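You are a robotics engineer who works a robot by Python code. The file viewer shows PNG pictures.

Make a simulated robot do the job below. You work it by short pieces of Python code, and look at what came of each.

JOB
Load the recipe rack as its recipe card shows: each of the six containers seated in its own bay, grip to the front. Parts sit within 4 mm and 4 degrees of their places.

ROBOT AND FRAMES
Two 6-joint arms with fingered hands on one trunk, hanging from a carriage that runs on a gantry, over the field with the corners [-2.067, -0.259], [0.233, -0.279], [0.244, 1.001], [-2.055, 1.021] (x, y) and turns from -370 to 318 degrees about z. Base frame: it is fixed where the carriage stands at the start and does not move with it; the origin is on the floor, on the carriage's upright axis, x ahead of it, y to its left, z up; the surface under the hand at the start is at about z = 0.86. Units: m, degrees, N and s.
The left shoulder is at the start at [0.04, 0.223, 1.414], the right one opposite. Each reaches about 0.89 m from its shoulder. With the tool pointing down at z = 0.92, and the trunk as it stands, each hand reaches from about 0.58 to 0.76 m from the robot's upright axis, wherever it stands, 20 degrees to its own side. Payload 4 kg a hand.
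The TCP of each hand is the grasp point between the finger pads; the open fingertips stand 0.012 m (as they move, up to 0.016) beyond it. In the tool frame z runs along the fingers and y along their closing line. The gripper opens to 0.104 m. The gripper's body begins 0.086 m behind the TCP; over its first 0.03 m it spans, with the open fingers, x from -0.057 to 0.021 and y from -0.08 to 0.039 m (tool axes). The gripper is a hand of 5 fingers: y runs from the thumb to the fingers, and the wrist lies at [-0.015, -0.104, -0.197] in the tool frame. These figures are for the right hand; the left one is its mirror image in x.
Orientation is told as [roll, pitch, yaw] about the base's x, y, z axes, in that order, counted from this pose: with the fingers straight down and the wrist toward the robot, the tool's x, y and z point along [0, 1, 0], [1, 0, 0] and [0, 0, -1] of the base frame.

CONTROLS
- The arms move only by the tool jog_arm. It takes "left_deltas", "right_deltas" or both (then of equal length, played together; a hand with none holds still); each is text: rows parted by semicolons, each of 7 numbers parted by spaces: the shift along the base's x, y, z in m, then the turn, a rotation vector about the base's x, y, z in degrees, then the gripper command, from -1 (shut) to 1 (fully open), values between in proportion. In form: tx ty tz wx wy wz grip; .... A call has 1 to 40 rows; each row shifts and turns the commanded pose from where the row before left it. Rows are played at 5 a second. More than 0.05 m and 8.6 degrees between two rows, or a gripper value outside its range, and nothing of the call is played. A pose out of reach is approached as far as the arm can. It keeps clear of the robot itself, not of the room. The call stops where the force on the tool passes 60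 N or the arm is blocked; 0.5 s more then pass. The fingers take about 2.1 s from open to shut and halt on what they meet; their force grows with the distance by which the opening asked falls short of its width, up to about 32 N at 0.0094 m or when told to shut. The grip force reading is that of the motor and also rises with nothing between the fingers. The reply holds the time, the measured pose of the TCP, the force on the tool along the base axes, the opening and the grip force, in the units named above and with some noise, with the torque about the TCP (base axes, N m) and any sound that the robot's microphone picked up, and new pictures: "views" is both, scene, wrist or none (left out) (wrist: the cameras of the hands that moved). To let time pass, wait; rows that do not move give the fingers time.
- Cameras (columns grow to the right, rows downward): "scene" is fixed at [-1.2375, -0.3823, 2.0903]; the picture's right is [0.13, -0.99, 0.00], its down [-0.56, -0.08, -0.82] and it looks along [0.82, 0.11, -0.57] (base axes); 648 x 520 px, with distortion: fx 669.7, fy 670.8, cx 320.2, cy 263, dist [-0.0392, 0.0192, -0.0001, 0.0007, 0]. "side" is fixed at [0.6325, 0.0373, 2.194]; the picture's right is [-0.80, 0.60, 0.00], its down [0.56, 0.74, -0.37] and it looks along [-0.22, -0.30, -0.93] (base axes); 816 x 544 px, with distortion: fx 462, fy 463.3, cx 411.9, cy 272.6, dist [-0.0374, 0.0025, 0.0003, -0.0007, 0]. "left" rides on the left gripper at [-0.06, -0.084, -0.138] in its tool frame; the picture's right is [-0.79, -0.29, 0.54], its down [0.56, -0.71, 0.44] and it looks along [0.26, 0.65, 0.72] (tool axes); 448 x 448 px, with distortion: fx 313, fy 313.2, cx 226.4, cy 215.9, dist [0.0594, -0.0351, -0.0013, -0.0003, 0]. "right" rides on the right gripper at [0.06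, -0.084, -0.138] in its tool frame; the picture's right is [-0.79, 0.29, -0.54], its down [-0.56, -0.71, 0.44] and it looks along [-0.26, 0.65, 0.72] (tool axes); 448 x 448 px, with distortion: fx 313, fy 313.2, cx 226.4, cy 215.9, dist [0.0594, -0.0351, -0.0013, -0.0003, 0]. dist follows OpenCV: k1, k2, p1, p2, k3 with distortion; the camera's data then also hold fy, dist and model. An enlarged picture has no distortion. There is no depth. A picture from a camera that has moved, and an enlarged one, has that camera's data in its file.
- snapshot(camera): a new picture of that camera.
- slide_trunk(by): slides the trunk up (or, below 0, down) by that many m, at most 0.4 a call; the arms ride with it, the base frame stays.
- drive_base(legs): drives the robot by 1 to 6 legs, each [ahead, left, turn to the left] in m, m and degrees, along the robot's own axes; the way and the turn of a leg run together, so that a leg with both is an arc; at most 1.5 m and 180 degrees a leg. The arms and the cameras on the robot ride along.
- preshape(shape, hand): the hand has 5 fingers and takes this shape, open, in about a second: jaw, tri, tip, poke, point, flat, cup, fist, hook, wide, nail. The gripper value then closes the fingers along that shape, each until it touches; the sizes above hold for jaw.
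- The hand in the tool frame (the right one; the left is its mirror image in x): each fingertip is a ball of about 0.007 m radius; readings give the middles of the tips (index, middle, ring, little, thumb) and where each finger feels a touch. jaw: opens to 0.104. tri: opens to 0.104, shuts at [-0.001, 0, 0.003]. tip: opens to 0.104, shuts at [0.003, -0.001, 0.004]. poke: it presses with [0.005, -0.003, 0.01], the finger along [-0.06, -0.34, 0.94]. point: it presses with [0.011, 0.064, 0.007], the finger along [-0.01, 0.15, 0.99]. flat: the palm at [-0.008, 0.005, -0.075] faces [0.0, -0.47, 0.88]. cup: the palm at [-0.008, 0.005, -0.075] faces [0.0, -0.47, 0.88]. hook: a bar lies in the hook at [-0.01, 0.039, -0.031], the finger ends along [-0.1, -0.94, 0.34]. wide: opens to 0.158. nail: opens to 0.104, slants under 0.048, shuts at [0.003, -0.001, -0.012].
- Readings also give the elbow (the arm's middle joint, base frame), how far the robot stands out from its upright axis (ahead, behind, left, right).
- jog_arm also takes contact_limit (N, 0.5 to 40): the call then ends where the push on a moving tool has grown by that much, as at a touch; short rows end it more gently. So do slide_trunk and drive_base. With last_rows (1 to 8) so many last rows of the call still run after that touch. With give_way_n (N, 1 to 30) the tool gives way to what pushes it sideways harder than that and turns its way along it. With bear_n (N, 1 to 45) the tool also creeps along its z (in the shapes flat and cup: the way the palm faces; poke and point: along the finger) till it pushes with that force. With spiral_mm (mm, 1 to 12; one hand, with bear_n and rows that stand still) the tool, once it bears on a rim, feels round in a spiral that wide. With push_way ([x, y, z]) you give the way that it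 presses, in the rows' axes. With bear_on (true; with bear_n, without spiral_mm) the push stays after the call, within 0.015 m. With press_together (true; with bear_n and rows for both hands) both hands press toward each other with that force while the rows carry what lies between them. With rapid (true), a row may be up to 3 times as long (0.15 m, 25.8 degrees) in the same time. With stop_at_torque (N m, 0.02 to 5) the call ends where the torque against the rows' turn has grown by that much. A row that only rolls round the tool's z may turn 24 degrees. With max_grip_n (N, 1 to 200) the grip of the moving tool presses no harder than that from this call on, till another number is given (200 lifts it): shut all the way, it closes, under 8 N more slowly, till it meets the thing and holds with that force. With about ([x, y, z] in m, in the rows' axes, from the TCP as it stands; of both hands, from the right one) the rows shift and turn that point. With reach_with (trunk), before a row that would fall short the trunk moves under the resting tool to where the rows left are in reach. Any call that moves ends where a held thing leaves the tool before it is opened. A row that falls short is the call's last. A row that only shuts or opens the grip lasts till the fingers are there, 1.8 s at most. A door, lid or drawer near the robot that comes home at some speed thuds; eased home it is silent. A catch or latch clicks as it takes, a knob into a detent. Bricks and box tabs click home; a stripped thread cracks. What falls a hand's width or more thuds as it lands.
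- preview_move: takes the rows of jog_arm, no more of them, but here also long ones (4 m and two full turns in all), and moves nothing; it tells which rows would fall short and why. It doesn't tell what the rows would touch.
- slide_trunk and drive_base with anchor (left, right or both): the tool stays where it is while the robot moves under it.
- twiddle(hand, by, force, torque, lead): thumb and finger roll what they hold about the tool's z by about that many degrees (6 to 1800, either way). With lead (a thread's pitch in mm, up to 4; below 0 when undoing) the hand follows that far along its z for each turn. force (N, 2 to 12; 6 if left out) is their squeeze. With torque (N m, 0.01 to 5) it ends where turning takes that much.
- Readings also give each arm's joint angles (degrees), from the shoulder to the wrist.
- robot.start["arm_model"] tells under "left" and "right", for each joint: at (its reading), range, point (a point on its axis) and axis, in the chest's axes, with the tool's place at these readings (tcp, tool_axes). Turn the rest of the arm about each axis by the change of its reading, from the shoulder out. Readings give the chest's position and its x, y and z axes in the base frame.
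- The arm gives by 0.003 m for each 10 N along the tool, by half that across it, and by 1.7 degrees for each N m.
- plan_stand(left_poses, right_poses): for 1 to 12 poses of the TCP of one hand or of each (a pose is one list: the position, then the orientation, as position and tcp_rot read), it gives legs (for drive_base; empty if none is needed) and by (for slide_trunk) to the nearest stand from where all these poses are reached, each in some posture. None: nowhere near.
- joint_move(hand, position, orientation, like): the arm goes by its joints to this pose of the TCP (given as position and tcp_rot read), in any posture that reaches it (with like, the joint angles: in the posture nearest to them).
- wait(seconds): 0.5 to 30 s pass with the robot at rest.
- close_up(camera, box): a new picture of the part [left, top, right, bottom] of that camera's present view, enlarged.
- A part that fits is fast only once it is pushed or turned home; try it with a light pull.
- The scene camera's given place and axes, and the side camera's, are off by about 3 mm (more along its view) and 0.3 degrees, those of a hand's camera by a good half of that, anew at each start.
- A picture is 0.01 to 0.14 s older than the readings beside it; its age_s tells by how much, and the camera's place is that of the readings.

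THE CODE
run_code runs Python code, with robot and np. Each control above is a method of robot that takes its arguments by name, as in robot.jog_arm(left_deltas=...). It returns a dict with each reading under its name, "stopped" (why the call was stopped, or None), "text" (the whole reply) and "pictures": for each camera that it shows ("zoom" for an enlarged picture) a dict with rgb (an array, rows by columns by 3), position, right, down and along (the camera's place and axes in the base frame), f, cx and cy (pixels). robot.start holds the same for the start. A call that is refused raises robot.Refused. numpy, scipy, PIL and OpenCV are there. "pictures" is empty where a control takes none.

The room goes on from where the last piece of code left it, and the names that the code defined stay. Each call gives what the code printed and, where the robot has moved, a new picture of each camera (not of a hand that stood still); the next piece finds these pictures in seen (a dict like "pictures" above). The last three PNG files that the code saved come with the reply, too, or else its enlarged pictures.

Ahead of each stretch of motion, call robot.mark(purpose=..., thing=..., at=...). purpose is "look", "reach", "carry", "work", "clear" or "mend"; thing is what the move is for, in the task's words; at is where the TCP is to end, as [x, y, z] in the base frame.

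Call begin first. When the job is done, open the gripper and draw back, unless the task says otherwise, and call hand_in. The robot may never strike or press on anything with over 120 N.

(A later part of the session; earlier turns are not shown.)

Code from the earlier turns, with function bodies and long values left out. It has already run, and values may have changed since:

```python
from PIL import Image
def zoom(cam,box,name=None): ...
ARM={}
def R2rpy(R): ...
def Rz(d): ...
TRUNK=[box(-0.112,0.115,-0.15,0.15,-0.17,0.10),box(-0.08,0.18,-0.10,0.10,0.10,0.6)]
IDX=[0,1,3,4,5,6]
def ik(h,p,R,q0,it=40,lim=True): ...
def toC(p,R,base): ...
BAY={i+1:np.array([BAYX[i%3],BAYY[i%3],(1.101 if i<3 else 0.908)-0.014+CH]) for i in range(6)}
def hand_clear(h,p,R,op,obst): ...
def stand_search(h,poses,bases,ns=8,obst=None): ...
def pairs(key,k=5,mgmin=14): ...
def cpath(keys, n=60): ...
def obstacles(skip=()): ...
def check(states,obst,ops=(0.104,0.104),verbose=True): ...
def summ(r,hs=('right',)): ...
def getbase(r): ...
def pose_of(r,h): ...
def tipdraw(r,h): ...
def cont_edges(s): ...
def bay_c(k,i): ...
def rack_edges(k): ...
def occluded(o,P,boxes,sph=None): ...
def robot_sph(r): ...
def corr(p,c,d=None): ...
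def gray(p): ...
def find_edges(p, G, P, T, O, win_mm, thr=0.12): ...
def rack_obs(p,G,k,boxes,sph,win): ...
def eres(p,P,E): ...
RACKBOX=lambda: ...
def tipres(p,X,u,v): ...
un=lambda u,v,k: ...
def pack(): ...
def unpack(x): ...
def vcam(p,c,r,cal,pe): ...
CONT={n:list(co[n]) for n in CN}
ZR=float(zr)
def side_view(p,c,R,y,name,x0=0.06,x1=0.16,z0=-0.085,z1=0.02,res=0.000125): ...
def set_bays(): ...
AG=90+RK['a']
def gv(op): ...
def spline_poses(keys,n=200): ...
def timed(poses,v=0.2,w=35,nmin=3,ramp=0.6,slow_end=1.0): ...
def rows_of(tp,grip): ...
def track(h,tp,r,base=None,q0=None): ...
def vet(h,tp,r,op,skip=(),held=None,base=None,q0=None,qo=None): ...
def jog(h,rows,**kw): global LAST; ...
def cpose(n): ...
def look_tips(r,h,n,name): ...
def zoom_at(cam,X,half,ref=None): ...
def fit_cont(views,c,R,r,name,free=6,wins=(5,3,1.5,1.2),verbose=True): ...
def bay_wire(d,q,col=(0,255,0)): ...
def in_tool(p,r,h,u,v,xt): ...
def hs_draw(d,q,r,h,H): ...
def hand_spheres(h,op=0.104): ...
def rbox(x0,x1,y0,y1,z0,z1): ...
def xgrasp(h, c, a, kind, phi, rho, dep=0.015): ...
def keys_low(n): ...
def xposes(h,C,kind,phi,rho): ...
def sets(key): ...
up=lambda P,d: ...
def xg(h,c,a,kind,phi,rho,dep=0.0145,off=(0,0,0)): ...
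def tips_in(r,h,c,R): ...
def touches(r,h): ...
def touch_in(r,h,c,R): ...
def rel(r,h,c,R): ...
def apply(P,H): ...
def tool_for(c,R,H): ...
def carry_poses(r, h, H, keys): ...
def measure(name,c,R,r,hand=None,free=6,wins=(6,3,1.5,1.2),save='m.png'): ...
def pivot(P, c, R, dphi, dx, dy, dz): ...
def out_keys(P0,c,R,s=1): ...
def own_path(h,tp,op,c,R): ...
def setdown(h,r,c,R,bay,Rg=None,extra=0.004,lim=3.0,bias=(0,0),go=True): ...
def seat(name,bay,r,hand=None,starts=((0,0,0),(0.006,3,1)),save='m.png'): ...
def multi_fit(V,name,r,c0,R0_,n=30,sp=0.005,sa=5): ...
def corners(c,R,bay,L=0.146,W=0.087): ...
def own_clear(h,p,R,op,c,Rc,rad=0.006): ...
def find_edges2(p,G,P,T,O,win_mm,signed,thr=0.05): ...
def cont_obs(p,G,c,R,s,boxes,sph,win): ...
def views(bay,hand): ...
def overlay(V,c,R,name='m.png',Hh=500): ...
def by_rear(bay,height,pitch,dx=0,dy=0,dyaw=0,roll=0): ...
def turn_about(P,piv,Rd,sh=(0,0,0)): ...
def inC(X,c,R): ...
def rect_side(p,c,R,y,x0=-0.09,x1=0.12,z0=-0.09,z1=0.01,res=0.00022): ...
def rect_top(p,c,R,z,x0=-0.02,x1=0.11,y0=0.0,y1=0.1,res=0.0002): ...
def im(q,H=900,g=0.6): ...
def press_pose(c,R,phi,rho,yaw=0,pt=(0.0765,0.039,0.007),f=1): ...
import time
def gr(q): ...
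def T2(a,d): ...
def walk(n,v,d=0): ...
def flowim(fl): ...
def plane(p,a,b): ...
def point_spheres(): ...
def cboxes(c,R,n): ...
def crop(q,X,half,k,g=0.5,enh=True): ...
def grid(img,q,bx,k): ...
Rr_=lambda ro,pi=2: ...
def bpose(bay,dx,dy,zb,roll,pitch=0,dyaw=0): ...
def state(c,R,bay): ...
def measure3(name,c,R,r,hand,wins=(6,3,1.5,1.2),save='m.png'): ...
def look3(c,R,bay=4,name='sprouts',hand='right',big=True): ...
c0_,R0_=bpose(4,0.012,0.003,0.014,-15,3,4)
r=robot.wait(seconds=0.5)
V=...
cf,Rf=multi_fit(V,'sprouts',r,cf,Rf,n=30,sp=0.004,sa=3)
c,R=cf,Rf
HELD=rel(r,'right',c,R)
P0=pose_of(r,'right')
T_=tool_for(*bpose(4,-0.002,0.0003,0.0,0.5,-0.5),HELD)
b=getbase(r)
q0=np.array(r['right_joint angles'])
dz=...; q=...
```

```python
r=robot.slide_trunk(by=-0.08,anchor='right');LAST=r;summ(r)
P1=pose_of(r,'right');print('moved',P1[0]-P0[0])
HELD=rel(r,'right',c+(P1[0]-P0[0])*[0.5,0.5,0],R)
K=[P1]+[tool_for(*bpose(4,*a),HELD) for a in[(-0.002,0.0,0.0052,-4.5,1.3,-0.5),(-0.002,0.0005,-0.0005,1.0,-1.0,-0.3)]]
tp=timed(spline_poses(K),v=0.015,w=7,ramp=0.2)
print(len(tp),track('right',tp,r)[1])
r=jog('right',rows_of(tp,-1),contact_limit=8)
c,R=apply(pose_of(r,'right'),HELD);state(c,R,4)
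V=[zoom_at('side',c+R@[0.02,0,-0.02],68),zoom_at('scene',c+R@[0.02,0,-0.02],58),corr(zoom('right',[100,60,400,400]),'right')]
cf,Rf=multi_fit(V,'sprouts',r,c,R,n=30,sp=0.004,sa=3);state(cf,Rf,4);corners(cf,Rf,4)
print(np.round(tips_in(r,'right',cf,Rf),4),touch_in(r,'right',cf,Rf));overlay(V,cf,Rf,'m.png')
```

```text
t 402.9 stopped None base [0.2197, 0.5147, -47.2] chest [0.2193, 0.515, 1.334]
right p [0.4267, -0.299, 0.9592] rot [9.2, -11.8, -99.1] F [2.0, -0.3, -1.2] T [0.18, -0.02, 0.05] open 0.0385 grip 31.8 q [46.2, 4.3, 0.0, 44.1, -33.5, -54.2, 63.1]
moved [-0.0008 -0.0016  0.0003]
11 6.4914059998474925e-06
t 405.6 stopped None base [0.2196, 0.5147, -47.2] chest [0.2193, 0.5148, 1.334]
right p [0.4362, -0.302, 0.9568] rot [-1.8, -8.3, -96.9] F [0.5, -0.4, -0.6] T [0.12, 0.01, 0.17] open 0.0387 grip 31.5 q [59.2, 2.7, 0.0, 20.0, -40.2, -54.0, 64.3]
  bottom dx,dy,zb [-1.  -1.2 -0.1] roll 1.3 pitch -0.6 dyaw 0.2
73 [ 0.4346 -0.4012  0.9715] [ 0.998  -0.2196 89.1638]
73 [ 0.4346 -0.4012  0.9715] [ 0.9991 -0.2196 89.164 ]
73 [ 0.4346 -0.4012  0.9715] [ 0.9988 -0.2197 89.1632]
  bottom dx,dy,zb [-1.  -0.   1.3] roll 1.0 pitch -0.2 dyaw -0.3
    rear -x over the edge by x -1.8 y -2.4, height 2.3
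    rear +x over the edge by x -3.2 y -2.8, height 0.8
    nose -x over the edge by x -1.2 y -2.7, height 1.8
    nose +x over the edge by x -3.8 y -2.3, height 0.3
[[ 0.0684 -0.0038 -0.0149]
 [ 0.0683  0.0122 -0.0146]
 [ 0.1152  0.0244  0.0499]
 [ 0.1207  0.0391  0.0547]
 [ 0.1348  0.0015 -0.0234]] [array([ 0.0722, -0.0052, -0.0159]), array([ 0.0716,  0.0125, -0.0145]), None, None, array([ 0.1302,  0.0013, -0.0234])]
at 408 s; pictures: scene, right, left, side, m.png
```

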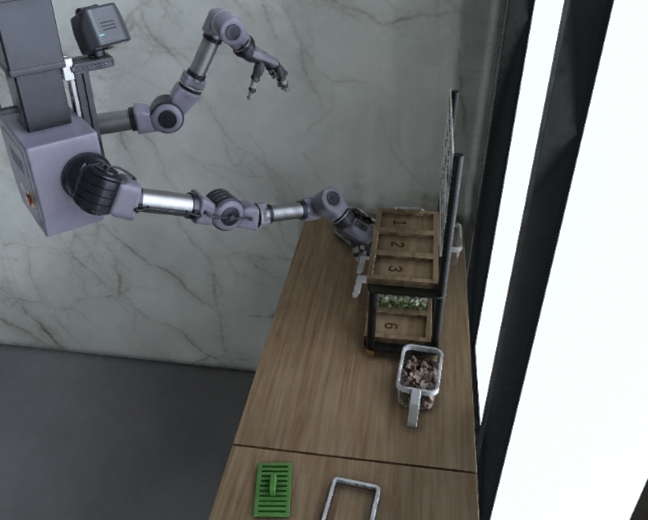

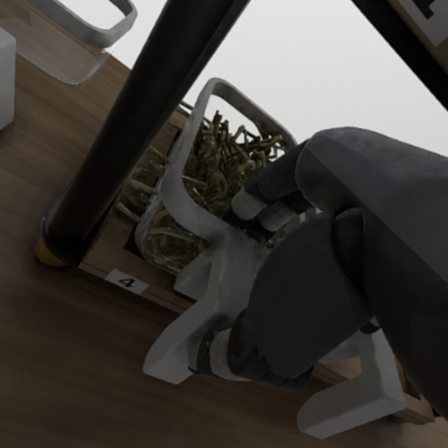

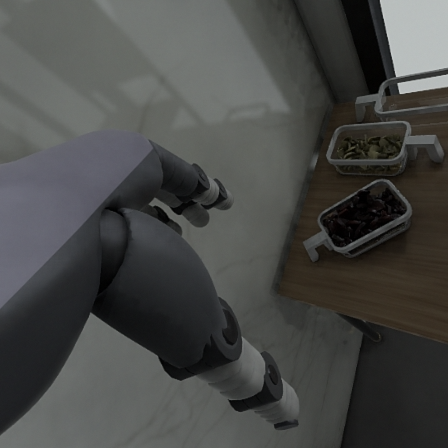

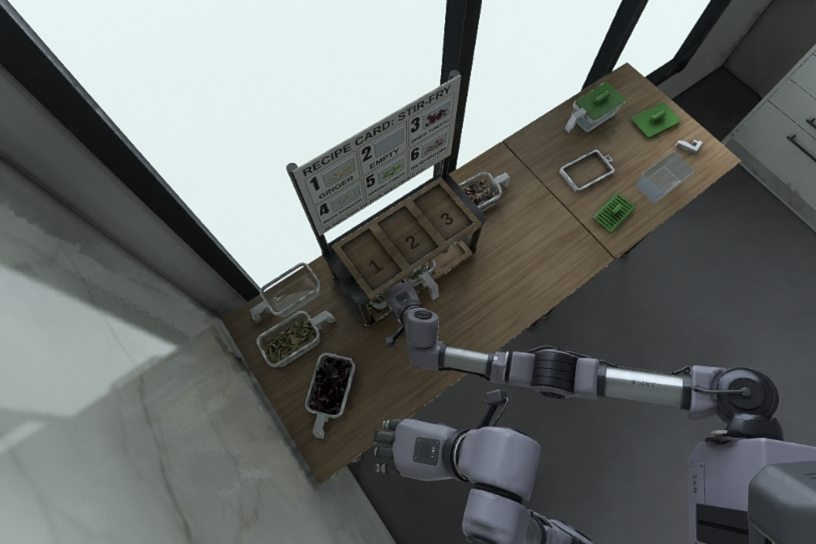

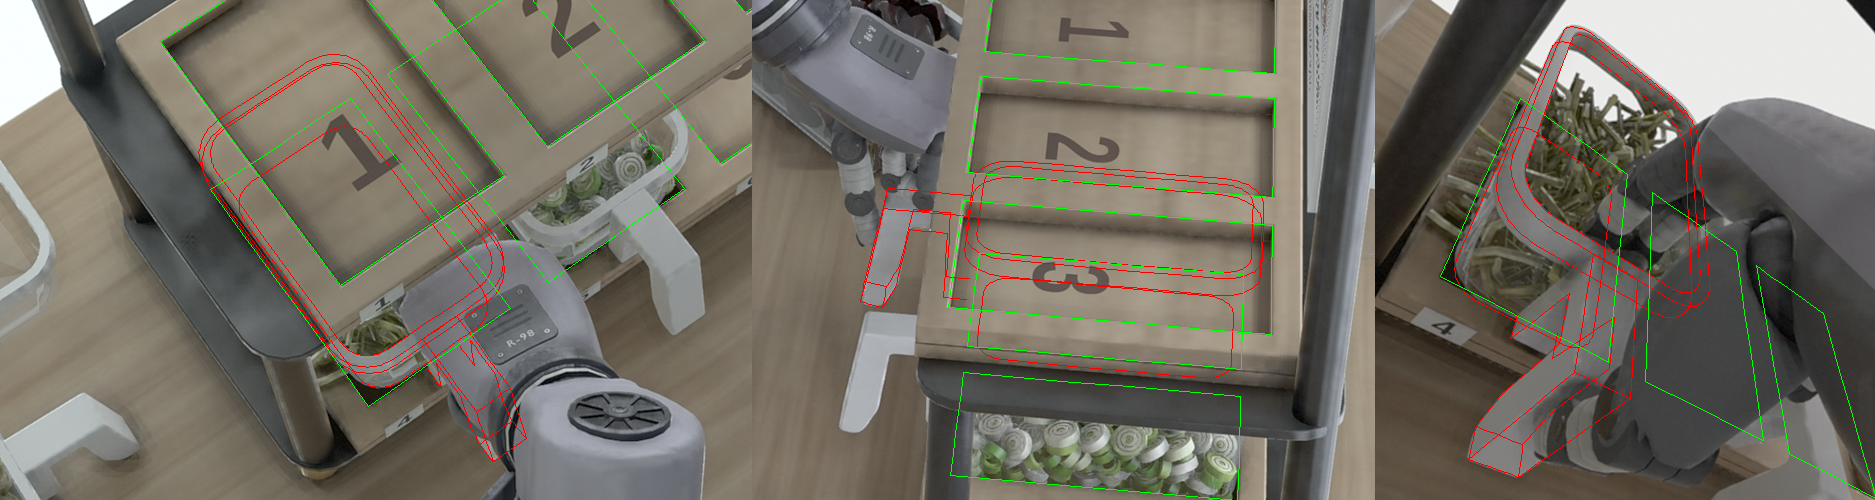

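```python
c,R=cf,Rf;P0=pose_of(r,'right')
OP=0.078
K=[P0,pivot(P0,c,R,7,0.001,0.002,0.010),pivot(P0,c,R,14,0.004,0.004,0.024),pivot(P0,c,R,16,0.045,0.006,0.040)]
tp=timed(spline_poses(K),v=0.07,w=20)
Q=vet('right',tp,r,OP,skip=('sprouts',));own_path('right',tp,OP,c,R)
cl=[hand_clear('right',*P,OP,obstacles(('sprouts',)))[0] for P in tp];print(np.round(np.array(cl)*1000))
if min(cl)>0.002 and track('right',tp,r)[1]<1e-3:
    robot.mark(purpose='clear',thing='bean sprouts container',at=list(map(float,tp[-1][0])))
    r=jog('right',['0 0 0 0 0 0 %.3f'%gv(OP)]);print(np.round(tips_in(r,'right',c,R),4)[[0,1,4]],touch_in(r,'right',c,R))
    r=jog('right',rows_of(tp,gv(OP)))
    c,R,V=measure('sprouts',c,R,r,'right');state(c,R,4);corners(c,R,4)
```

```text
rows 10 ikerr 0.0000 maxstep 6 qend [ 39.  -2.  57. -53. -60.  63.] {'right hand': (0.004, 'upp', 4), 'right arm': (0.067, 'upp', 0), 'right trunk': (0.111, '', 10), 'right jm': (17.129, '', 0), 'arm-arm': (0.203, '', 0)}
  own [ 3  3  3  3  4  5 15 28 31 32 33]
[11. 11. 10.  7.  4.  4.  4.  8. 12. 15. 16.]
t 410.5 stopped None base [0.2197, 0.5146, -47.2] chest [0.2191, 0.5148, 1.334]
right p [0.4361, -0.301, 0.9556] rot [-1.9, -7.7, -97.5] F [0.3, -0.6, 0.2] T [-0.03, -0.02, -0.02] open 0.0802 grip 0.0 q [60.1, 2.7, 0.0, 18.3, -40.3, -54.1, 65.0]
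[[ 0.0538 -0.0044 -0.0138]
 [ 0.0543  0.0153 -0.0144]
 [ 0.1464 -0.0061 -0.0253]] [None, None, None, None, None]
t 413.1 stopped None base [0.2197, 0.5146, -47.2] chest [0.2191, 0.5149, 1.334]
right p [0.4311, -0.2566, 0.9971] rot [0.4, -23.6, -97.8] F [0.2, 0.8, -0.1] T [0.01, -0.01, 0.0] open 0.0797 grip 0.0 q [39.0, -1.9, 0.0, 56.9, -52.7, -60.5, 63.4]
sprouts c [ 0.4363 -0.4004  0.9739] roll,pitch(+=nose up),heading [ 2.12  0.17 89.34] n [29, 16] med [0.11, 0.06]
  bottom dx,dy,zb [-0.7  0.3  3.8] roll 2.1 pitch 0.2 dyaw -0.1
    rear -x over the edge by x -1.9 y -2.2, height 5.2
    rear +x over the edge by x -3.1 y -2.3, height 2.0
    nose -x over the edge by x -1.7 y -2.9, height 5.6
    nose +x over the edge by x -3.3 y -2.8, height 2.4
at 415 s; pictures: scene, right, side, m.png
```

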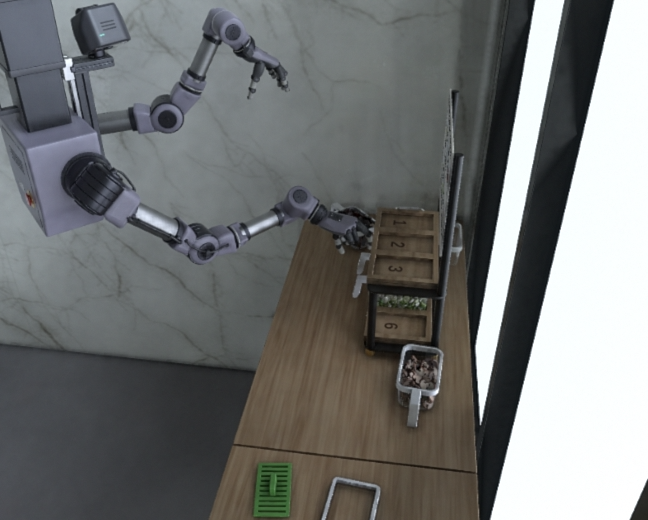

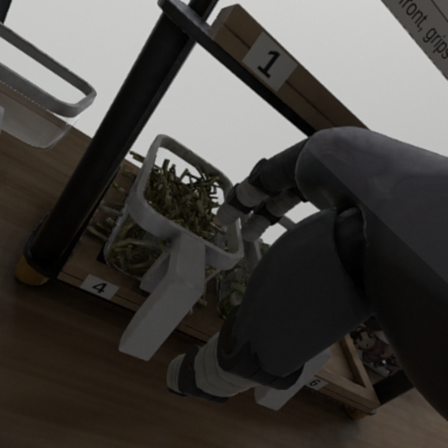

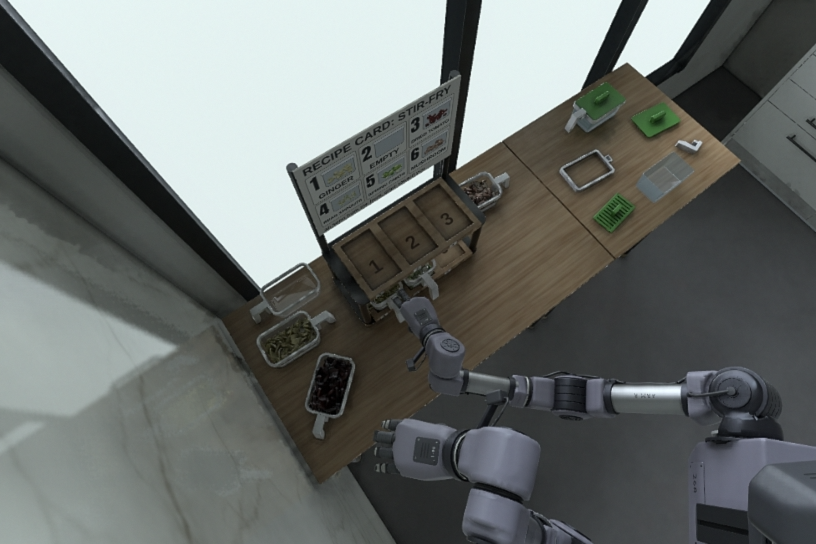

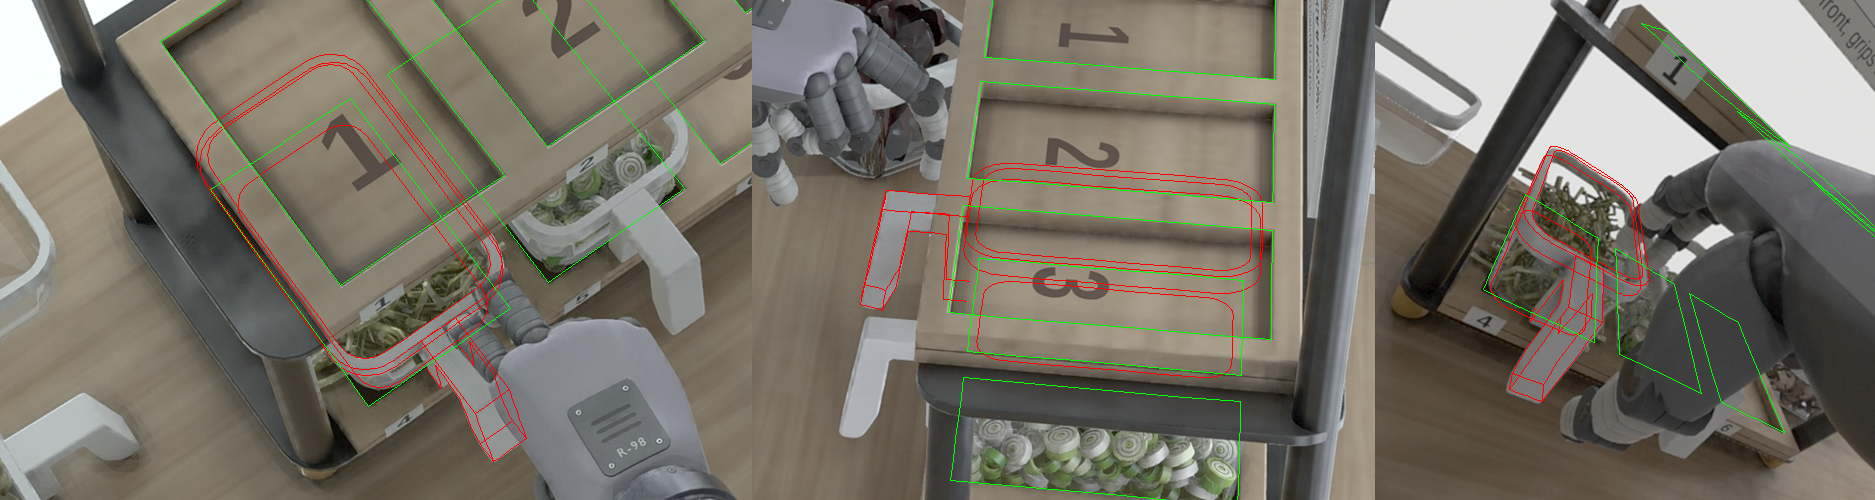

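```python
def avg_meas(name,c,R,bay,n=4):
    out=[]
    for i in range(n):
        V=[zoom_at('side',c+R@[0.08,0,-0.02],40),zoom_at('scene',c+R@[0.11,0,-0.03],30)]
        c_,R_=fit_cont(V,c,R,r,name,6,(8,5,3,2),False)
        B,e=state(c_,R_,bay);out.append(np.r_[B*1000,e])
    print('mean',np.round(np.mean(out,0),2));return V,c_,R_
V,c,R=avg_meas('sprouts',c,R,4,4)
Vo,co,Ro=avg_meas('onion',np.array([0.3162,-0.4002,0.97]),Rz(89.8),5,2)
sn=corr(robot.snapshot(camera='right')['pictures']['right'],'right')
qG=zoom_at('right',c+R@np.array([0.068,0.043,-0.062]),32,ref=sn);qH=zoom_at('right',c+R@np.array([0.04,-0.045,-0.058]),40,ref=sn)
Image.fromarray(np.hstack([im(qH,900,0.5),im(qG,900,0.5)])).save('a.png')
overlay(V,c,R,'m.png');overlay(Vo,co,Ro,'b.png')
```

```text
bottom dx,dy,zb [-0.8 -0.8  2.2] roll 0.5 pitch 0.2 dyaw 0.3
  bottom dx,dy,zb [-0.8 -0.8  2.3] roll 0.4 pitch 0.2 dyaw 0.3
  bottom dx,dy,zb [-0.6 -0.8  2.2] roll 0.2 pitch 0.2 dyaw 0.3
  bottom dx,dy,zb [-0.6 -0.8  2.2] roll 0.2 pitch 0.2 dyaw 0.3
mean [-0.68 -0.82  2.22  0.32  0.19 89.73]
  bottom dx,dy,zb [-1.4 -0.   1.6] roll -0.0 pitch -0.1 dyaw 0.1
  bottom dx,dy,zb [-1.4 -0.1  1.8] roll -0.0 pitch -0.1 dyaw 0.1
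mean [-1.43 -0.04  1.68 -0.02 -0.1  89.47]
at 419 s; pictures: a.png, m.png, b.png
```

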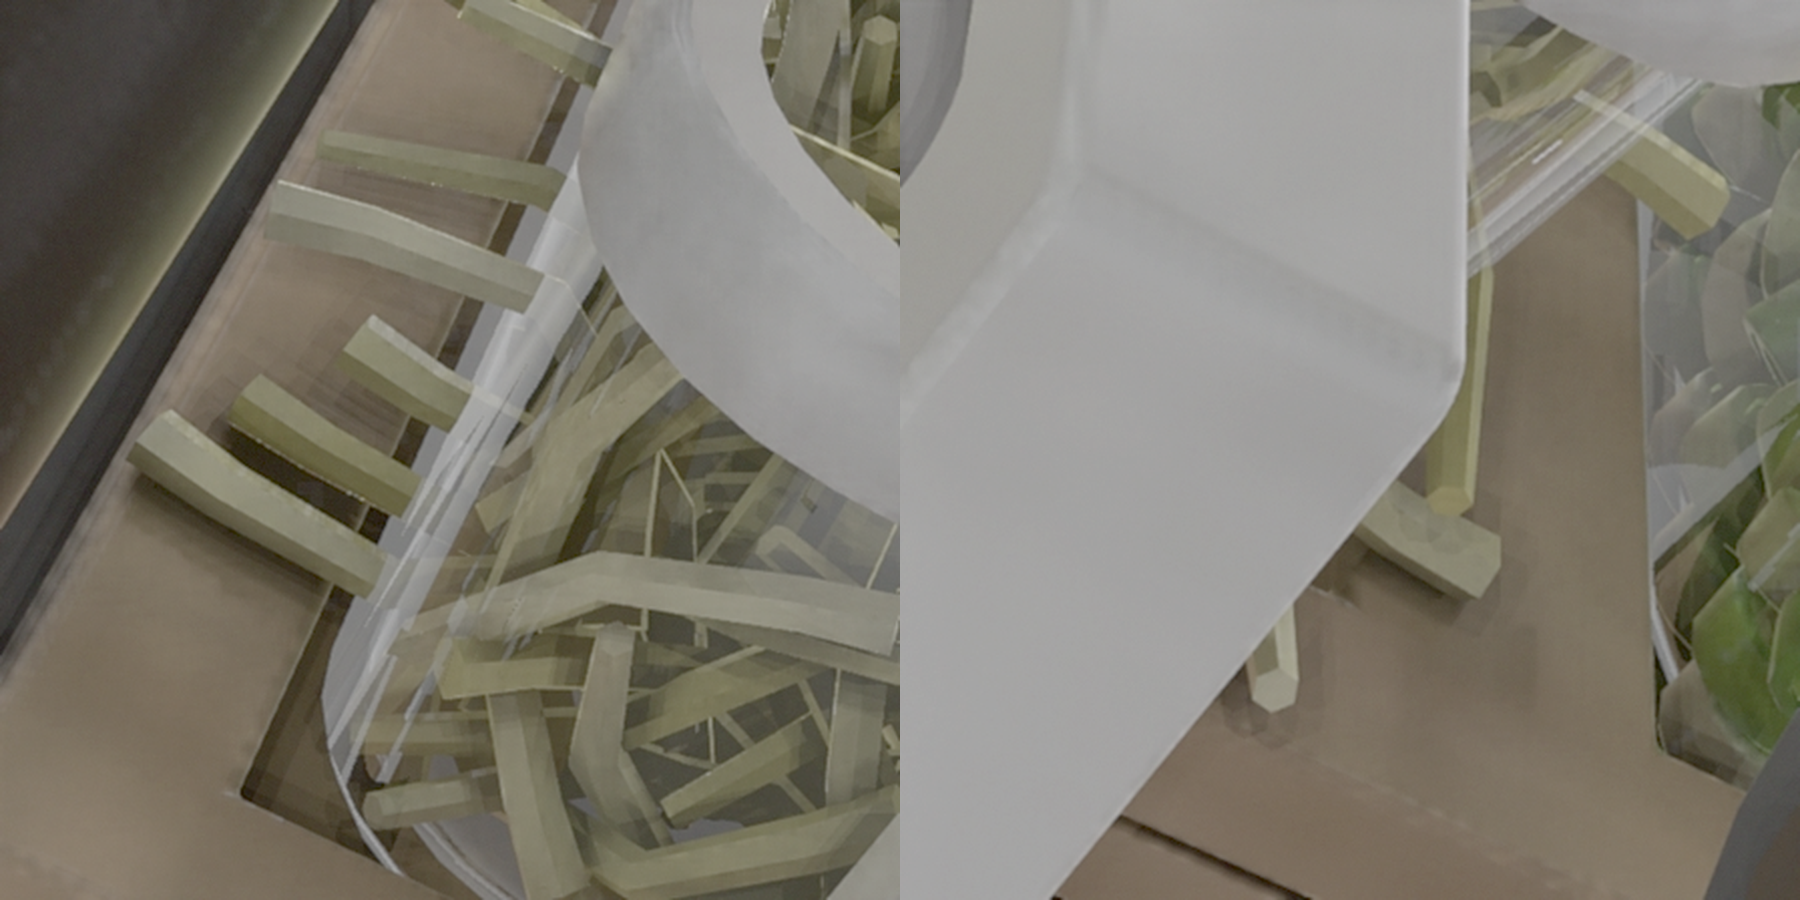

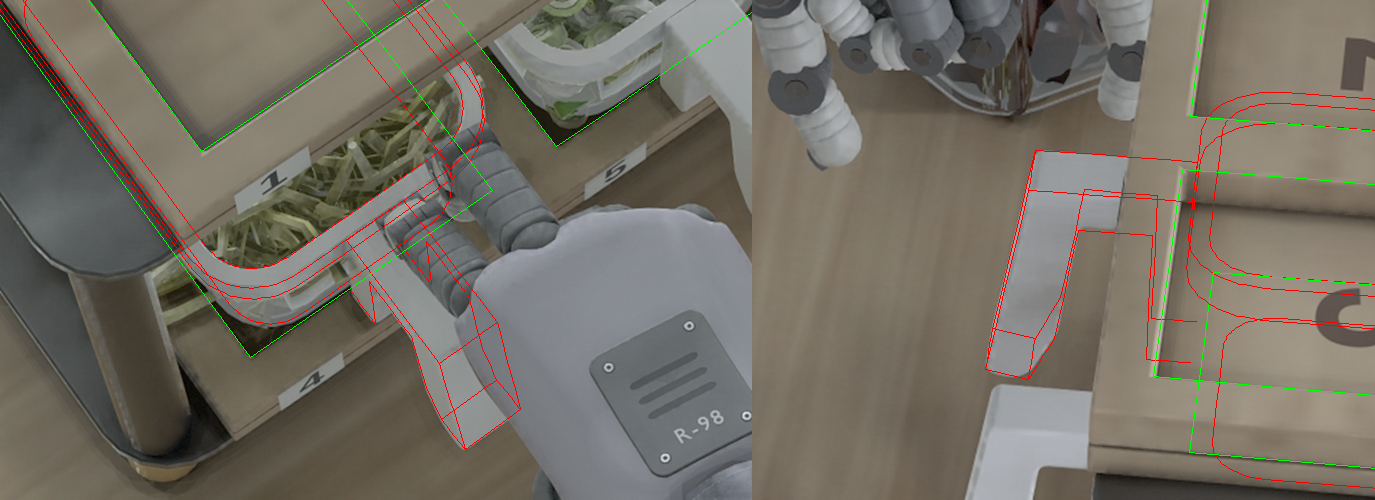

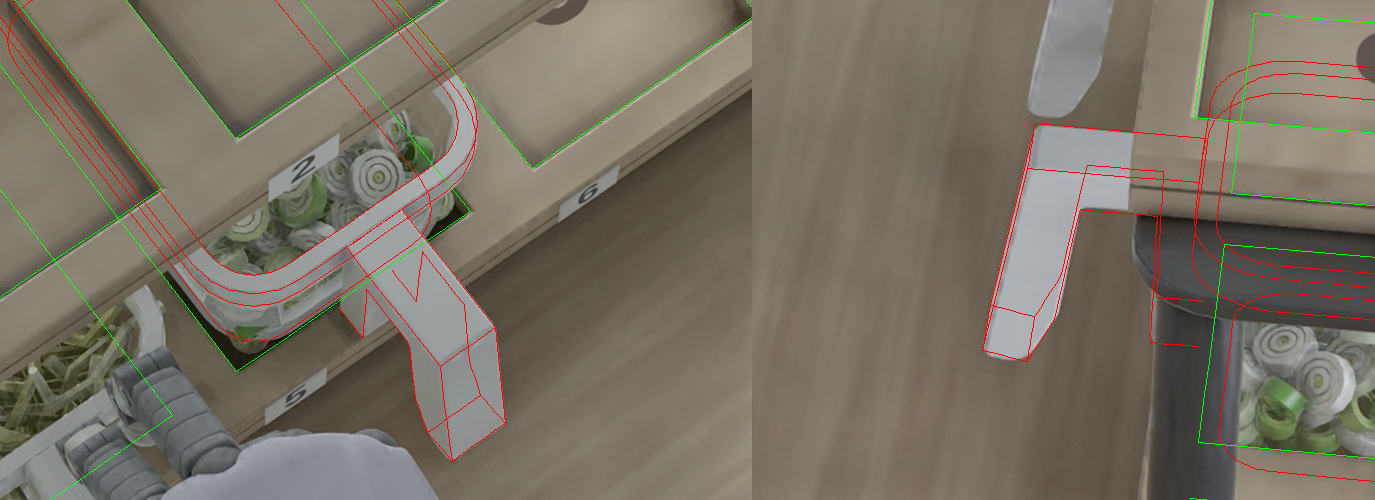

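```python
CONT['sprouts']=[0.4336,-0.4017,89.7,0.970]
print(ARM['right']['lo'],ARM['right']['hi'],ARM['left']['lo'],ARM['left']['hi'])
cM,RM=cpose('mush')
Vm=[zoom_at('side',cM+[-0.02,0,-0.02],50),zoom_at('scene',cM+[-0.02,0,-0.02],60)]
cM2,RM2=fit_cont(Vm,cM,RM,r,'mush',3,(5,3,1.5,1.2));print(cM2-cM);overlay(Vm,cM2,RM2,'m.png',Hh=640)
gb=np.array([[x,y,a,z] for x in np.arange(-0.34,0.1,0.06) for y in np.arange(0.25,0.56,0.05) for a in np.arange(-70,1,10) for z in(1.334,1.41)])
C=cpath(keys_low('mush'),16)
ob={k:v for k,v in obstacles(('mush',)).items()}
RES={}
for phi,rho in[(16,0),(16,-10),(17,-20)]:
    poses=xposes('right',C,'X',phi,rho)
    s=stand_search('right',poses,gb,6,ob);RES[phi,rho]=s
    ok=np.where((s['cl']>0.03)&(s['sc']>0.03))[0]
    o=ok[np.argsort(-(np.minimum(s['mg'][ok],24)-s['tr'][ok]/25))][:7]
    print(phi,rho)
    for i in o: print('  ',np.round(gb[s['bi'][i]],2),'mg %.0f cl %.3f sc %.3f tr %.0f'%(s['mg'][i],s['cl'][i],s['sc'][i],s['tr'][i]),np.round(s['Qs'][i][IDX]).astype(int),np.round(s['Qe'][i][IDX]).astype(int))
```

```text
[ -66.  -23.    0.    2. -164. -115. -172.] [170. 147.   0. 144. 164. 115. 172.] [ -66.  -23.    0.    2. -164. -115. -172.] [170. 147.   0. 144. 164. 115. 172.]
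mush c [ 0.0101 -0.4581  0.934 ] roll,pitch(+=nose up),heading [  0.     0.   174.56] n [85, 92] med [0.22, 0.15]
[-0.      0.0001  0.    ]
16 0
16 -10
17 -20
at 419 s; pictures: m.png
```

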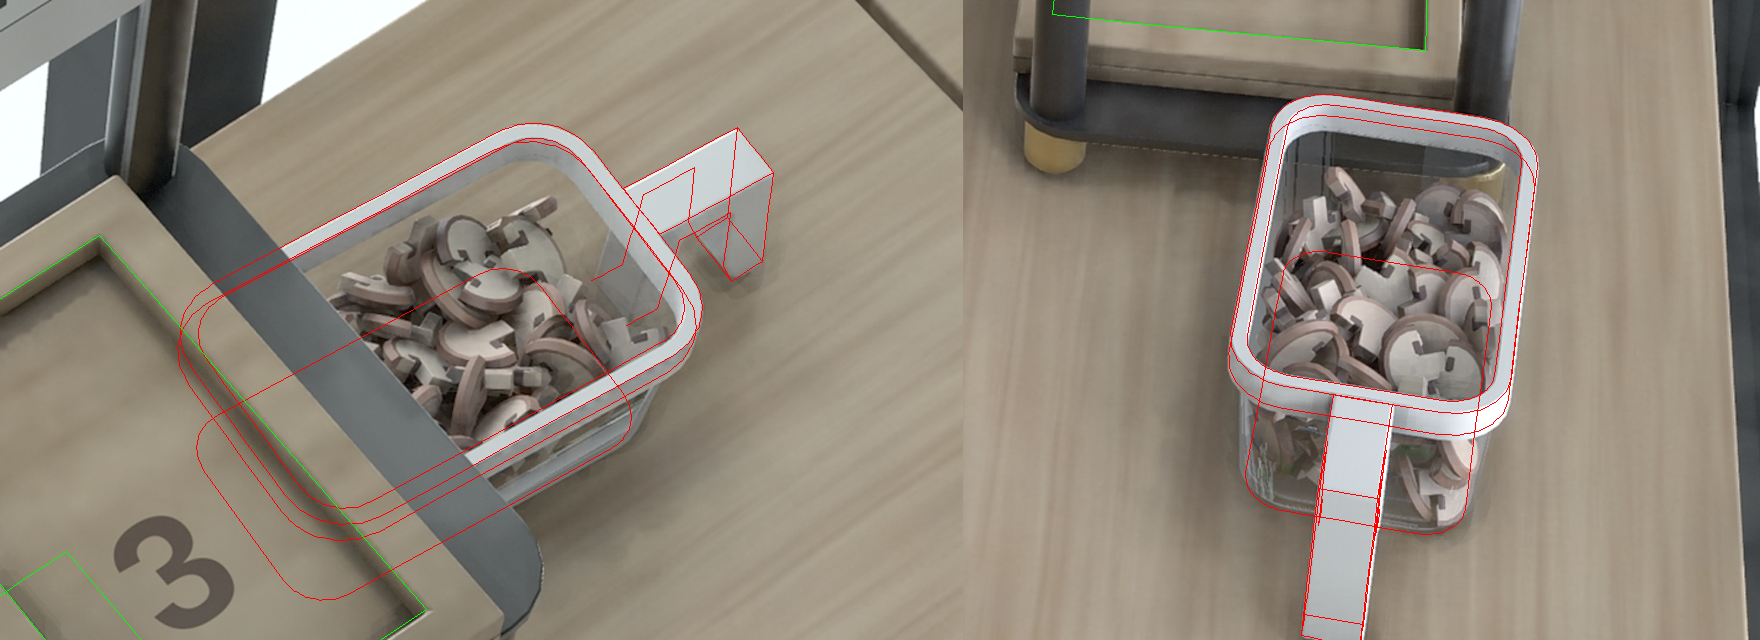

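```python
for k_,s in RES.items(): print(k_,len(s['bi']))
def mush_keys(yo=-0.205,zi=None):
    x,y,a=CONT['mush'][:3];b=BAY[6];zi=b[2]+0.03
    return [[x,y,ZR,a],[x-0.004,y+0.002,ZR+0.02,a],[x-0.012,y+0.09,zi-0.02,a-8],[0.02,-0.26,zi-0.005,142],[0.11,-0.215,zi,112],[b[0]-0.01,yo-0.02,zi,93],[b[0],-0.3,zi,AG],[b[0],b[1],zi-0.012,AG],[b[0],b[1],b[2],AG]]
C=cpath(mush_keys(),30)
gb=np.array([[x,y,a,z] for x in np.arange(-0.4,0.1,0.05) for y in np.arange(0.25,0.56,0.05) for a in np.arange(-70,11,10) for z in(1.25,1.334)])
for phi,rho in[(16,0),(16,-10),(17,-20),(17,-30)]:
    poses=xposes('right',C,'X',phi,rho)
    s=stand_search('right',poses,gb,5,ob);RES[phi,rho]=s
    ok=np.where((s['cl']>0.015)&(s['sc']>0.015))[0]
    o=ok[np.argsort(-(np.minimum(s['mg'][ok],24)-s['tr'][ok]/25))][:7]
    print(phi,rho,len(s['bi']))
    for i in o: print('  ',np.round(gb[s['bi'][i]],2),'mg %.0f cl %.3f sc %.3f tr %.0f'%(s['mg'][i],s['cl'][i],s['sc'][i],s['tr'][i]),np.round(s['Qs'][i][IDX]).astype(int),np.round(s['Qe'][i][IDX]).astype(int))
```

```text
(16, 0) 0
(16, -10) 0
(17, -20) 0
16 0 0
16 -10 0
17 -20 0
17 -30 0
at 419 s; pictures: none, as the robot has not moved
```

```python
def q7(q6): q=np.zeros(7);q[IDX]=q6;return q
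for bs,phi,rho,qs in[((-0.26,0.4,-15,1.31),15,0,[20,67,29,113,-64,-81]),((-0.14,0.4,-30,1.334),18,-20,[27,53,48,98,-58,-92])]:
    poses=xposes('right',C,'X',phi,rho);q=q7(qs);print(bs)
    for i,P in enumerate(poses):
        q,e=ik('right',*toC(*P,bs),q)
        if i%2==0: print('  ',np.round(C[i],3),np.round(q[IDX]).astype(int),'%.4f'%e)
for key in[('mush','right','X',16,0),('mush','right','X',16,-12)]: pairs(key,6)
```

```text
(-0.26, 0.4, -15, 1.31)
   [  0.01   -0.458   0.934 174.596] [ 20  67  29 113 -64 -81] 0.0000
   [  0.003  -0.444   0.964 173.864] [-12  79  49 143 -50 -78] 0.0000
   [ -0.001  -0.397   0.975 169.74 ] [-38  93  53 164 -46 -90] 0.1841
   [ -0.001  -0.351   0.983 164.175] [-38  93  59 164 -41 -86] 0.2292
   [  0.005  -0.308   0.989 155.817] [-42  96  78 164 -10 -88] 0.2050
   [  0.015  -0.27    0.994 145.781] [-35  88 125 164  46 -79] 0.1347
   [  0.033  -0.245   0.997 135.346] [-40 107 134 164  67 -58] 0.1682
   [  0.068  -0.224   0.999 123.664] [-53 142 137 164  73 -18] 0.2316
   [  0.108  -0.215   1.    112.49 ] [-55 147 132 164  68   3] 0.2510
   [  0.154  -0.217   1.    101.529] [-58 147 122 164  60  10] 0.2708
   [ 0.19  -0.224  1.    93.366] [-61 147 112 164  54   7] 0.3007
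   [ 0.198 -0.257  1.    90.401] [-63 147 105 164  51  -2] 0.3273
   [ 0.201 -0.308  1.    89.414] [-66 147  95 164  46 -14] 0.3575
   [ 0.201 -0.364  0.997 89.414] [-66 147  85 164  42 -24] 0.3916
   [ 0.201 -0.398  0.989 89.414] [-66 147  78 164  40 -29] 0.4159
(-0.14, 0.4, -30, 1.334)
   [  0.01   -0.458   0.934 174.596] [  1  64  59 119 -37 -88] 0.0000
   [  0.003  -0.444   0.964 173.864] [-13  75  69 135 -27 -88] 0.0000
   [ -0.001  -0.397   0.975 169.74 ] [ -34   90   75  164  -17 -119] 0.1272
   [ -0.001  -0.351   0.983 164.175] [-42  90 100 141  17 -71] 0.0931
   [  0.005  -0.308   0.989 155.817] [-40  87 120 157  34 -85] 0.1180
   [  0.015  -0.27    0.994 145.781] [-39  89 131 164  55 -93] 0.0588
   [  0.033  -0.245   0.997 135.346] [-66 147 137 164  86 -33] 0.1611
   [  0.068  -0.224   0.999 123.664] [-66 147 138 164  86  -7] 0.2117
   [  0.108  -0.215   1.    112.49 ] [-63 147 136 164  78   7] 0.2716
   [  0.154  -0.217   1.    101.529] [-62 147 129 164  68  15] 0.3110
   [ 0.19  -0.224  1.    93.366] [-64 147 122 164  61  14] 0.3345
   [ 0.198 -0.257  1.    90.401] [-66 147 116 164  58   4] 0.3360
   [ 0.201 -0.308  1.    89.414] [-66 147 107 164  58 -11] 0.3440
   [ 0.201 -0.364  0.997 89.414] [-66 147  97 164  56 -26] 0.3663
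   [ 0.201 -0.398  0.989 89.414] [-66 147  91 164  55 -33] 0.3886
('mush', 'right', 'X', 16, 0) 325 295
  0.17 [ -0.14   0.1  -15.     1.61] [ -0.14   0.1  -15.     1.61] mg 24 17 [-24  29  39 -19  45  36] [  6  -5  68 119  71 -84]
  0.18 [ -0.02   0.2  -30.     1.51] [ -0.02   0.2  -30.     1.51] mg 28 24 [-17  44  34 -35  59  52] [  -5    1   99  133   70 -112]
  0.23 [-0.26  0.1   0.    1.61] [-0.26  0.1   0.    1.51] mg 19 18 [-29  28  46   0  35  31] [ 12   7  80 134  90 -92]
  0.24 [ -0.02   0.2  -30.     1.51] [ -0.02   0.2  -30.     1.61] mg 28 23 [-17  44  34 -35  59  52] [  0   0  75 125  58 -96]
  0.24 [  0.1    0.3  -45.     1.31] [  0.1    0.3  -45.     1.31] mg 27 16 [  9  67  47 120 -76 -90] [  5  -6 111 -41 -75  40]
  0.25 [ -0.38   0.3  -15.     1.31] [ -0.38   0.3  -15.     1.31] mg 50 28 [ -2  60  52 -57  42 102] [  59    9   36  135   76 -107]
('mush', 'right', 'X', 16, -12) 276 246
  0.23 [ -0.14   0.1  -15.     1.61] [ -0.14   0.1  -15.     1.51] mg 20 14 [-30  25  54  -1  31  14] [   7   -7   86  118   90 -108]
  0.25 [ -0.02   0.2  -30.     1.51] [ -0.02   0.2  -30.     1.61] mg 17 20 [-29  43  52 -20  41  38] [   7   -2   67  120   67 -100]
  0.27 [  0.1    0.2  -45.     1.51] [  0.1    0.2  -45.     1.51] mg 22 16 [ -4  42  24 -46  64  39] [  -9   -6  102  126   65 -128]
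  0.31 [  0.1    0.2  -45.     1.51] [  0.1    0.2  -45.     1.61] mg 22 17 [ -4  42  24 -46  64  39] [  -2   -5   78  118   56 -110]
  0.32 [-0.38 -0.1  15.    1.61] [-0.26  0.   15.    1.61] mg 21 21 [ -36   17   67 -114  -25  141] [ 22   0  26 -47 -84 124]
  0.33 [ -0.02   0.2  -30.     1.51] [ -0.02   0.2  -30.     1.41] mg 17 19 [-29  43  52 -20  41  38] [   0   -3  112  126   88 -133]
at 419 s; pictures: none, as the robot has not moved
```

```python
print(TRUNK)
t0=time.time()
gb=np.array([[x,y,a,z] for x in np.arange(-0.4,0.23,0.07) for y in np.arange(0.1,0.56,0.07) for a in np.arange(-100,11,12) for z in(1.2,1.334,1.45)])
def both(phi,rho):
    c,R=cpose('mush');b=BAY[6]
    s1=stand_search('right',[xgrasp('right',c+d,R,'X',phi,rho) for d in([0,0,0],[0,0.02,0.05],[0,0.06,0.06])],gb,6,ob)
    s2=stand_search('right',[xgrasp('right',b+d,AG,'X',phi,rho) for d in([0,0,0],[0,0.03,0.03],[0,0.1,0.03],[0,0.17,0.03])],gb,6,ob)
    return s1,s2
BO={}
for pr in[(16,0),(17,-15)]:
    s1,s2=BO[pr]=both(*pr);out=[]
    o1=np.where((s1['mg']>8)&(s1['cl']>0.02)&(s1['sc']>0.02))[0];o2=np.where((s2['mg']>8)&(s2['cl']>0.02)&(s2['sc']>0.02))[0]
    for i in o1:
        for j in o2[s2['bi'][o2]==s1['bi'][i]]:
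            out.append((np.abs(s1['Qe'][i]-s2['Qe'][j]).max(),i,j))
    out.sort();print(pr,len(o1),len(o2),len(out),time.time()-t0)
    for d,i,j in out[:14]: print('  %.0f'%d,np.round(gb[s1['bi'][i]],2),'mg %.0f %.0f'%(s1['mg'][i],s2['mg'][j]),np.round(s1['Qs'][i][IDX]).astype(int),np.round(s1['Qe'][i][IDX]).astype(int),np.round(s2['Qe'][j][IDX]).astype(int),np.round(s2['Qs'][j][IDX]).astype(int))
```

```text
[(array([ 0.0015,  0.    , -0.035 ]), array([0.1135, 0.15  , 0.135 ]), array([[1., 0., 0.],
       [0., 1., 0.],
       [0., 0., 1.]])), (array([0.05, 0.  , 0.35]), array([0.13, 0.1 , 0.25]), array([[1., 0., 0.],
       [0., 1., 0.],
       [0., 0., 1.]]))]
(16, 0) 289 254 5 2.7021520137786865
  94 [ -0.33   0.24 -16.     1.45] mg 33 9 [-11  54  71 109 -28 -64] [-33  64  98  71  -8 -13] [  33  -14   61  116   86 -100] [ 46   3  36 129  71 -94]
  130 [ -0.19   0.38 -28.     1.33] mg 29 14 [ 32  56  32  98 -68 -83] [-14  80  75 135 -40 -69] [  23   -9  101  126   90 -133] [  36   13   73  147   79 -124]
  142 [ -0.26   0.38 -28.     1.2 ] mg 44 10 [ 29  61  61  92 -67 -53] [ -2  87  86 120 -42 -42] [  43  -13   92  121   99 -141] [  54    8   65  142   86 -131]
  179 [ -0.26   0.31 -16.     1.45] mg 12 17 [  9  48  14 -47  59  64] [-34  62  68 -15  29  69] [  21   -6   83  124   87 -110] [  32   13   58  141   73 -105]
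  258 [ -0.26   0.38 -28.     1.2 ] mg 30 10 [ 35  58  32 -84  71 100] [  8  73  63 -64  58 117] [  43  -13   92  121   99 -141] [  54    8   65  142   86 -131]
(17, -15) 205 167 0 5.48540735244751
at 419 s; pictures: none, as the robot has not moved
```

```python
gb=np.array([[x,y,a,z] for x in np.arange(-0.7,0.23,0.06) for y in np.arange(-0.1,0.6,0.06) for a in np.arange(-100,31,10) for z in(1.25,1.334,1.42,1.5)])
bnow=getbase(r);qnow=np.array(r['right_joint angles'])
def dcost(B1,B2): return np.hypot(B1[...,0]-B2[...,0],B1[...,1]-B2[...,1])+np.abs(B1[...,2]-B2[...,2])/150+np.abs(B1[...,3]-B2[...,3])*0.7
for pr in[(16,0),(17,-15)]:
    s1,s2=BO[pr]=both(*pr)
    f=lambda s:np.where((s['mg']>14)&(s['cl']>0.025)&(s['sc']>0.025)&(np.abs(s['Qs'][:,5])>25)&(np.abs(s['Qe'][:,5])>20)&(s['Qe'][:,1]<72))[0]
    o1,o2=f(s1),f(s2)
    B1=gb[s1['bi'][o1]][:,None];B2=gb[s2['bi'][o2]][None];Q1=s1['Qe'][o1][:,None];Q2=s2['Qe'][o2][None]
    dq=np.abs(Q1-Q2).max(2);same=Q1[...,5]*Q2[...,5]>0
    cost=dcost(bnow,B1)+dcost(B1,B2)+dq/150+np.abs(s1['Qs'][o1]-qnow).max(1)[:,None]/400+10*~same
    print(pr,len(o1),len(o2));seen_=set()
    for f_ in np.argsort(cost.ravel())[:400]:
        i,j=np.unravel_index(f_,cost.shape)
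        if i in seen_: continue
        seen_.add(i);cc=cost[i,j];i=o1[i];j=o2[j]
        print('  %.2f'%cc,np.round(gb[s1['bi'][i]],2),np.round(gb[s2['bi'][j]],2),'mg %.0f %.0f'%(s1['mg'][i],s2['mg'][j]),np.round(s1['Qs'][i][IDX]).astype(int),np.round(s1['Qe'][i][IDX]).astype(int),np.round(s2['Qe'][j][IDX]).astype(int),np.round(s2['Qs'][j][IDX]).astype(int))
        if len(seen_)>9:break
```

```text
(16, 0) 945 513
  1.83 [ -0.1    0.32 -50.     1.33] [  0.2    0.56 -50.     1.33] mg 41 37 [ 37  38  49  80 -74 -74] [ 17  48  85  87 -68 -52] [  8  15 107 -20 -74  42] [ 32  21  62 -14 -51  41]
  1.84 [ -0.04   0.32 -50.     1.33] [  0.2    0.56 -50.     1.33] mg 39 37 [ 34  43  47  86 -76 -79] [ 10  58  83 100 -64 -58] [  8  15 107 -20 -74  42] [ 32  21  62 -14 -51  41]
  1.85 [  0.02   0.32 -60.     1.25] [  0.2    0.56 -60.     1.25] mg 25 22 [ 49  38  45  76 -89 -76] [ 30  49  81  90 -84 -54] [ 24  -1 105 -26 -81  23] [ 46   9  58 -18 -57  30]
  1.85 [  0.08   0.32 -60.     1.25] [  0.2    0.5  -50.     1.25] mg 23 20 [ 56  42  31  75 -92 -86] [ 28  56  76  99 -84 -61] [ 10  10 124 -23 -92  33] [ 25  22  89 -11 -72  38]
  1.85 [ -0.16   0.32 -50.     1.33] [  0.2    0.56 -50.     1.33] mg 40 37 [ 41  31  47  73 -72 -72] [ 24  38  83  76 -72 -49] [  8  15 107 -20 -74  42] [ 32  21  62 -14 -51  41]
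  1.86 [ -0.04   0.32 -60.     1.25] [  0.2    0.56 -60.     1.25] mg 26 22 [ 49  32  49  72 -86 -71] [ 34  40  83  81 -86 -50] [ 24  -1 105 -26 -81  23] [ 46   9  58 -18 -57  30]
  1.86 [  0.02   0.32 -50.     1.33] [  0.2    0.5  -50.     1.33] mg 35 28 [ 36  48  39  90 -80 -86] [  3  66  79 114 -62 -68] [  1   8 116 -26 -76  40] [ 21  20  80 -15 -60  43]
  1.88 [ -0.1    0.32 -50.     1.25] [  0.2    0.56 -50.     1.25] mg 37 27 [ 34  43  66  82 -78 -60] [ 20  55  92  90 -71 -42] [ 15  17 114 -16 -88  37] [ 35  23  73 -10 -64  36]
  1.89 [ -0.04   0.26 -60.     1.33] [  0.2    0.5  -60.     1.33] mg 36 15 [ 30  33  65  77 -78 -69] [ 16  42  93  83 -74 -51] [ 10  -8 108 -32 -69  26] [ 32   6  68 -23 -54  36]
  1.90 [ -0.1    0.26 -60.     1.33] [  0.2    0.5  -60.     1.33] mg 35 15 [ 33  26  65  70 -77 -67] [ 21  31  93  72 -79 -48] [ 10  -8 108 -32 -69  26] [ 32   6  68 -23 -54  36]
(17, -15) 628 312
  1.79 [ -0.28   0.2  -30.     1.33] [ -0.28   0.38 -10.     1.33] mg 22 17 [-16  49 106  43 -30 -13] [-26  58 122  23 -31  16] [ 37  -1  60 -57 -98  70] [ 50  15  28 -48 -77  78]
  1.84 [ -0.28   0.26 -30.     1.33] [ -0.28   0.38 -10.     1.33] mg 31 17 [ -7  51  96  60 -31 -29] [-21  62 113  37 -27   6] [ 37  -1  60 -57 -98  70] [ 50  15  28 -48 -77  78]
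  1.85 [ -0.1    0.38 -50.     1.25] [  0.2    0.56 -40.     1.25] mg 47 17 [ 37  41  61  76 -67 -71] [ 22  51  89  79 -63 -50] [  8  28 116 -22 -98  42] [ 27  33  76 -17 -73  41]
  1.86 [ -0.04   0.38 -50.     1.25] [  0.2    0.56 -40.     1.25] mg 48 17 [ 33  48  60  84 -67 -75] [ 13  63  88  94 -56 -56] [  8  28 116 -22 -98  42] [ 27  33  76 -17 -73  41]
  1.86 [ -0.04   0.38 -50.     1.33] [  0.2    0.56 -40.     1.33] mg 36 29 [ 40  42  38  84 -65 -93] [ 13  54  80  92 -55 -66] [  1  24 107 -27 -86  48] [ 24  29  65 -22 -62  48]
  1.86 [ -0.22   0.2  -40.     1.33] [  0.2    0.56 -40.     1.33] mg 21 29 [ -6  41 106  54 -41 -32] [-15  47 123  41 -42 -12] [  1  24 107 -27 -86  48] [ 24  29  65 -22 -62  48]
  1.86 [  0.02   0.38 -60.     1.25] [  0.2    0.56 -40.     1.25] mg 34 17 [ 55  36  36  73 -76 -90] [ 32  46  78  83 -74 -64] [  8  28 116 -22 -98  42] [ 27  33  76 -17 -73  41]
  1.87 [ -0.1    0.38 -50.     1.33] [  0.2    0.56 -50.     1.33] mg 39 30 [ 42  36  41  77 -62 -88] [ 19  45  81  78 -59 -60] [ 13   7  98 -38 -77  35] [ 37  16  52 -34 -54  44]
  1.87 [ -0.1    0.2  -50.     1.33] [  0.2    0.56 -40.     1.33] mg 21 29 [ -7  47 105  71 -41 -48] [-23  63 123  57 -29 -20] [  1  24 107 -27 -86  48] [ 24  29  65 -22 -62  48]
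  1.88 [ -0.28   0.32 -40.     1.33] [ -0.28   0.38 -10.     1.33] mg 48 17 [ 24  32  72  61 -51 -57] [ 14  35  96  53 -55 -37] [ 37  -1  60 -57 -98  70] [ 50  15  28 -48 -77  78]
at 419 s; pictures: none, as the robot has not moved
```

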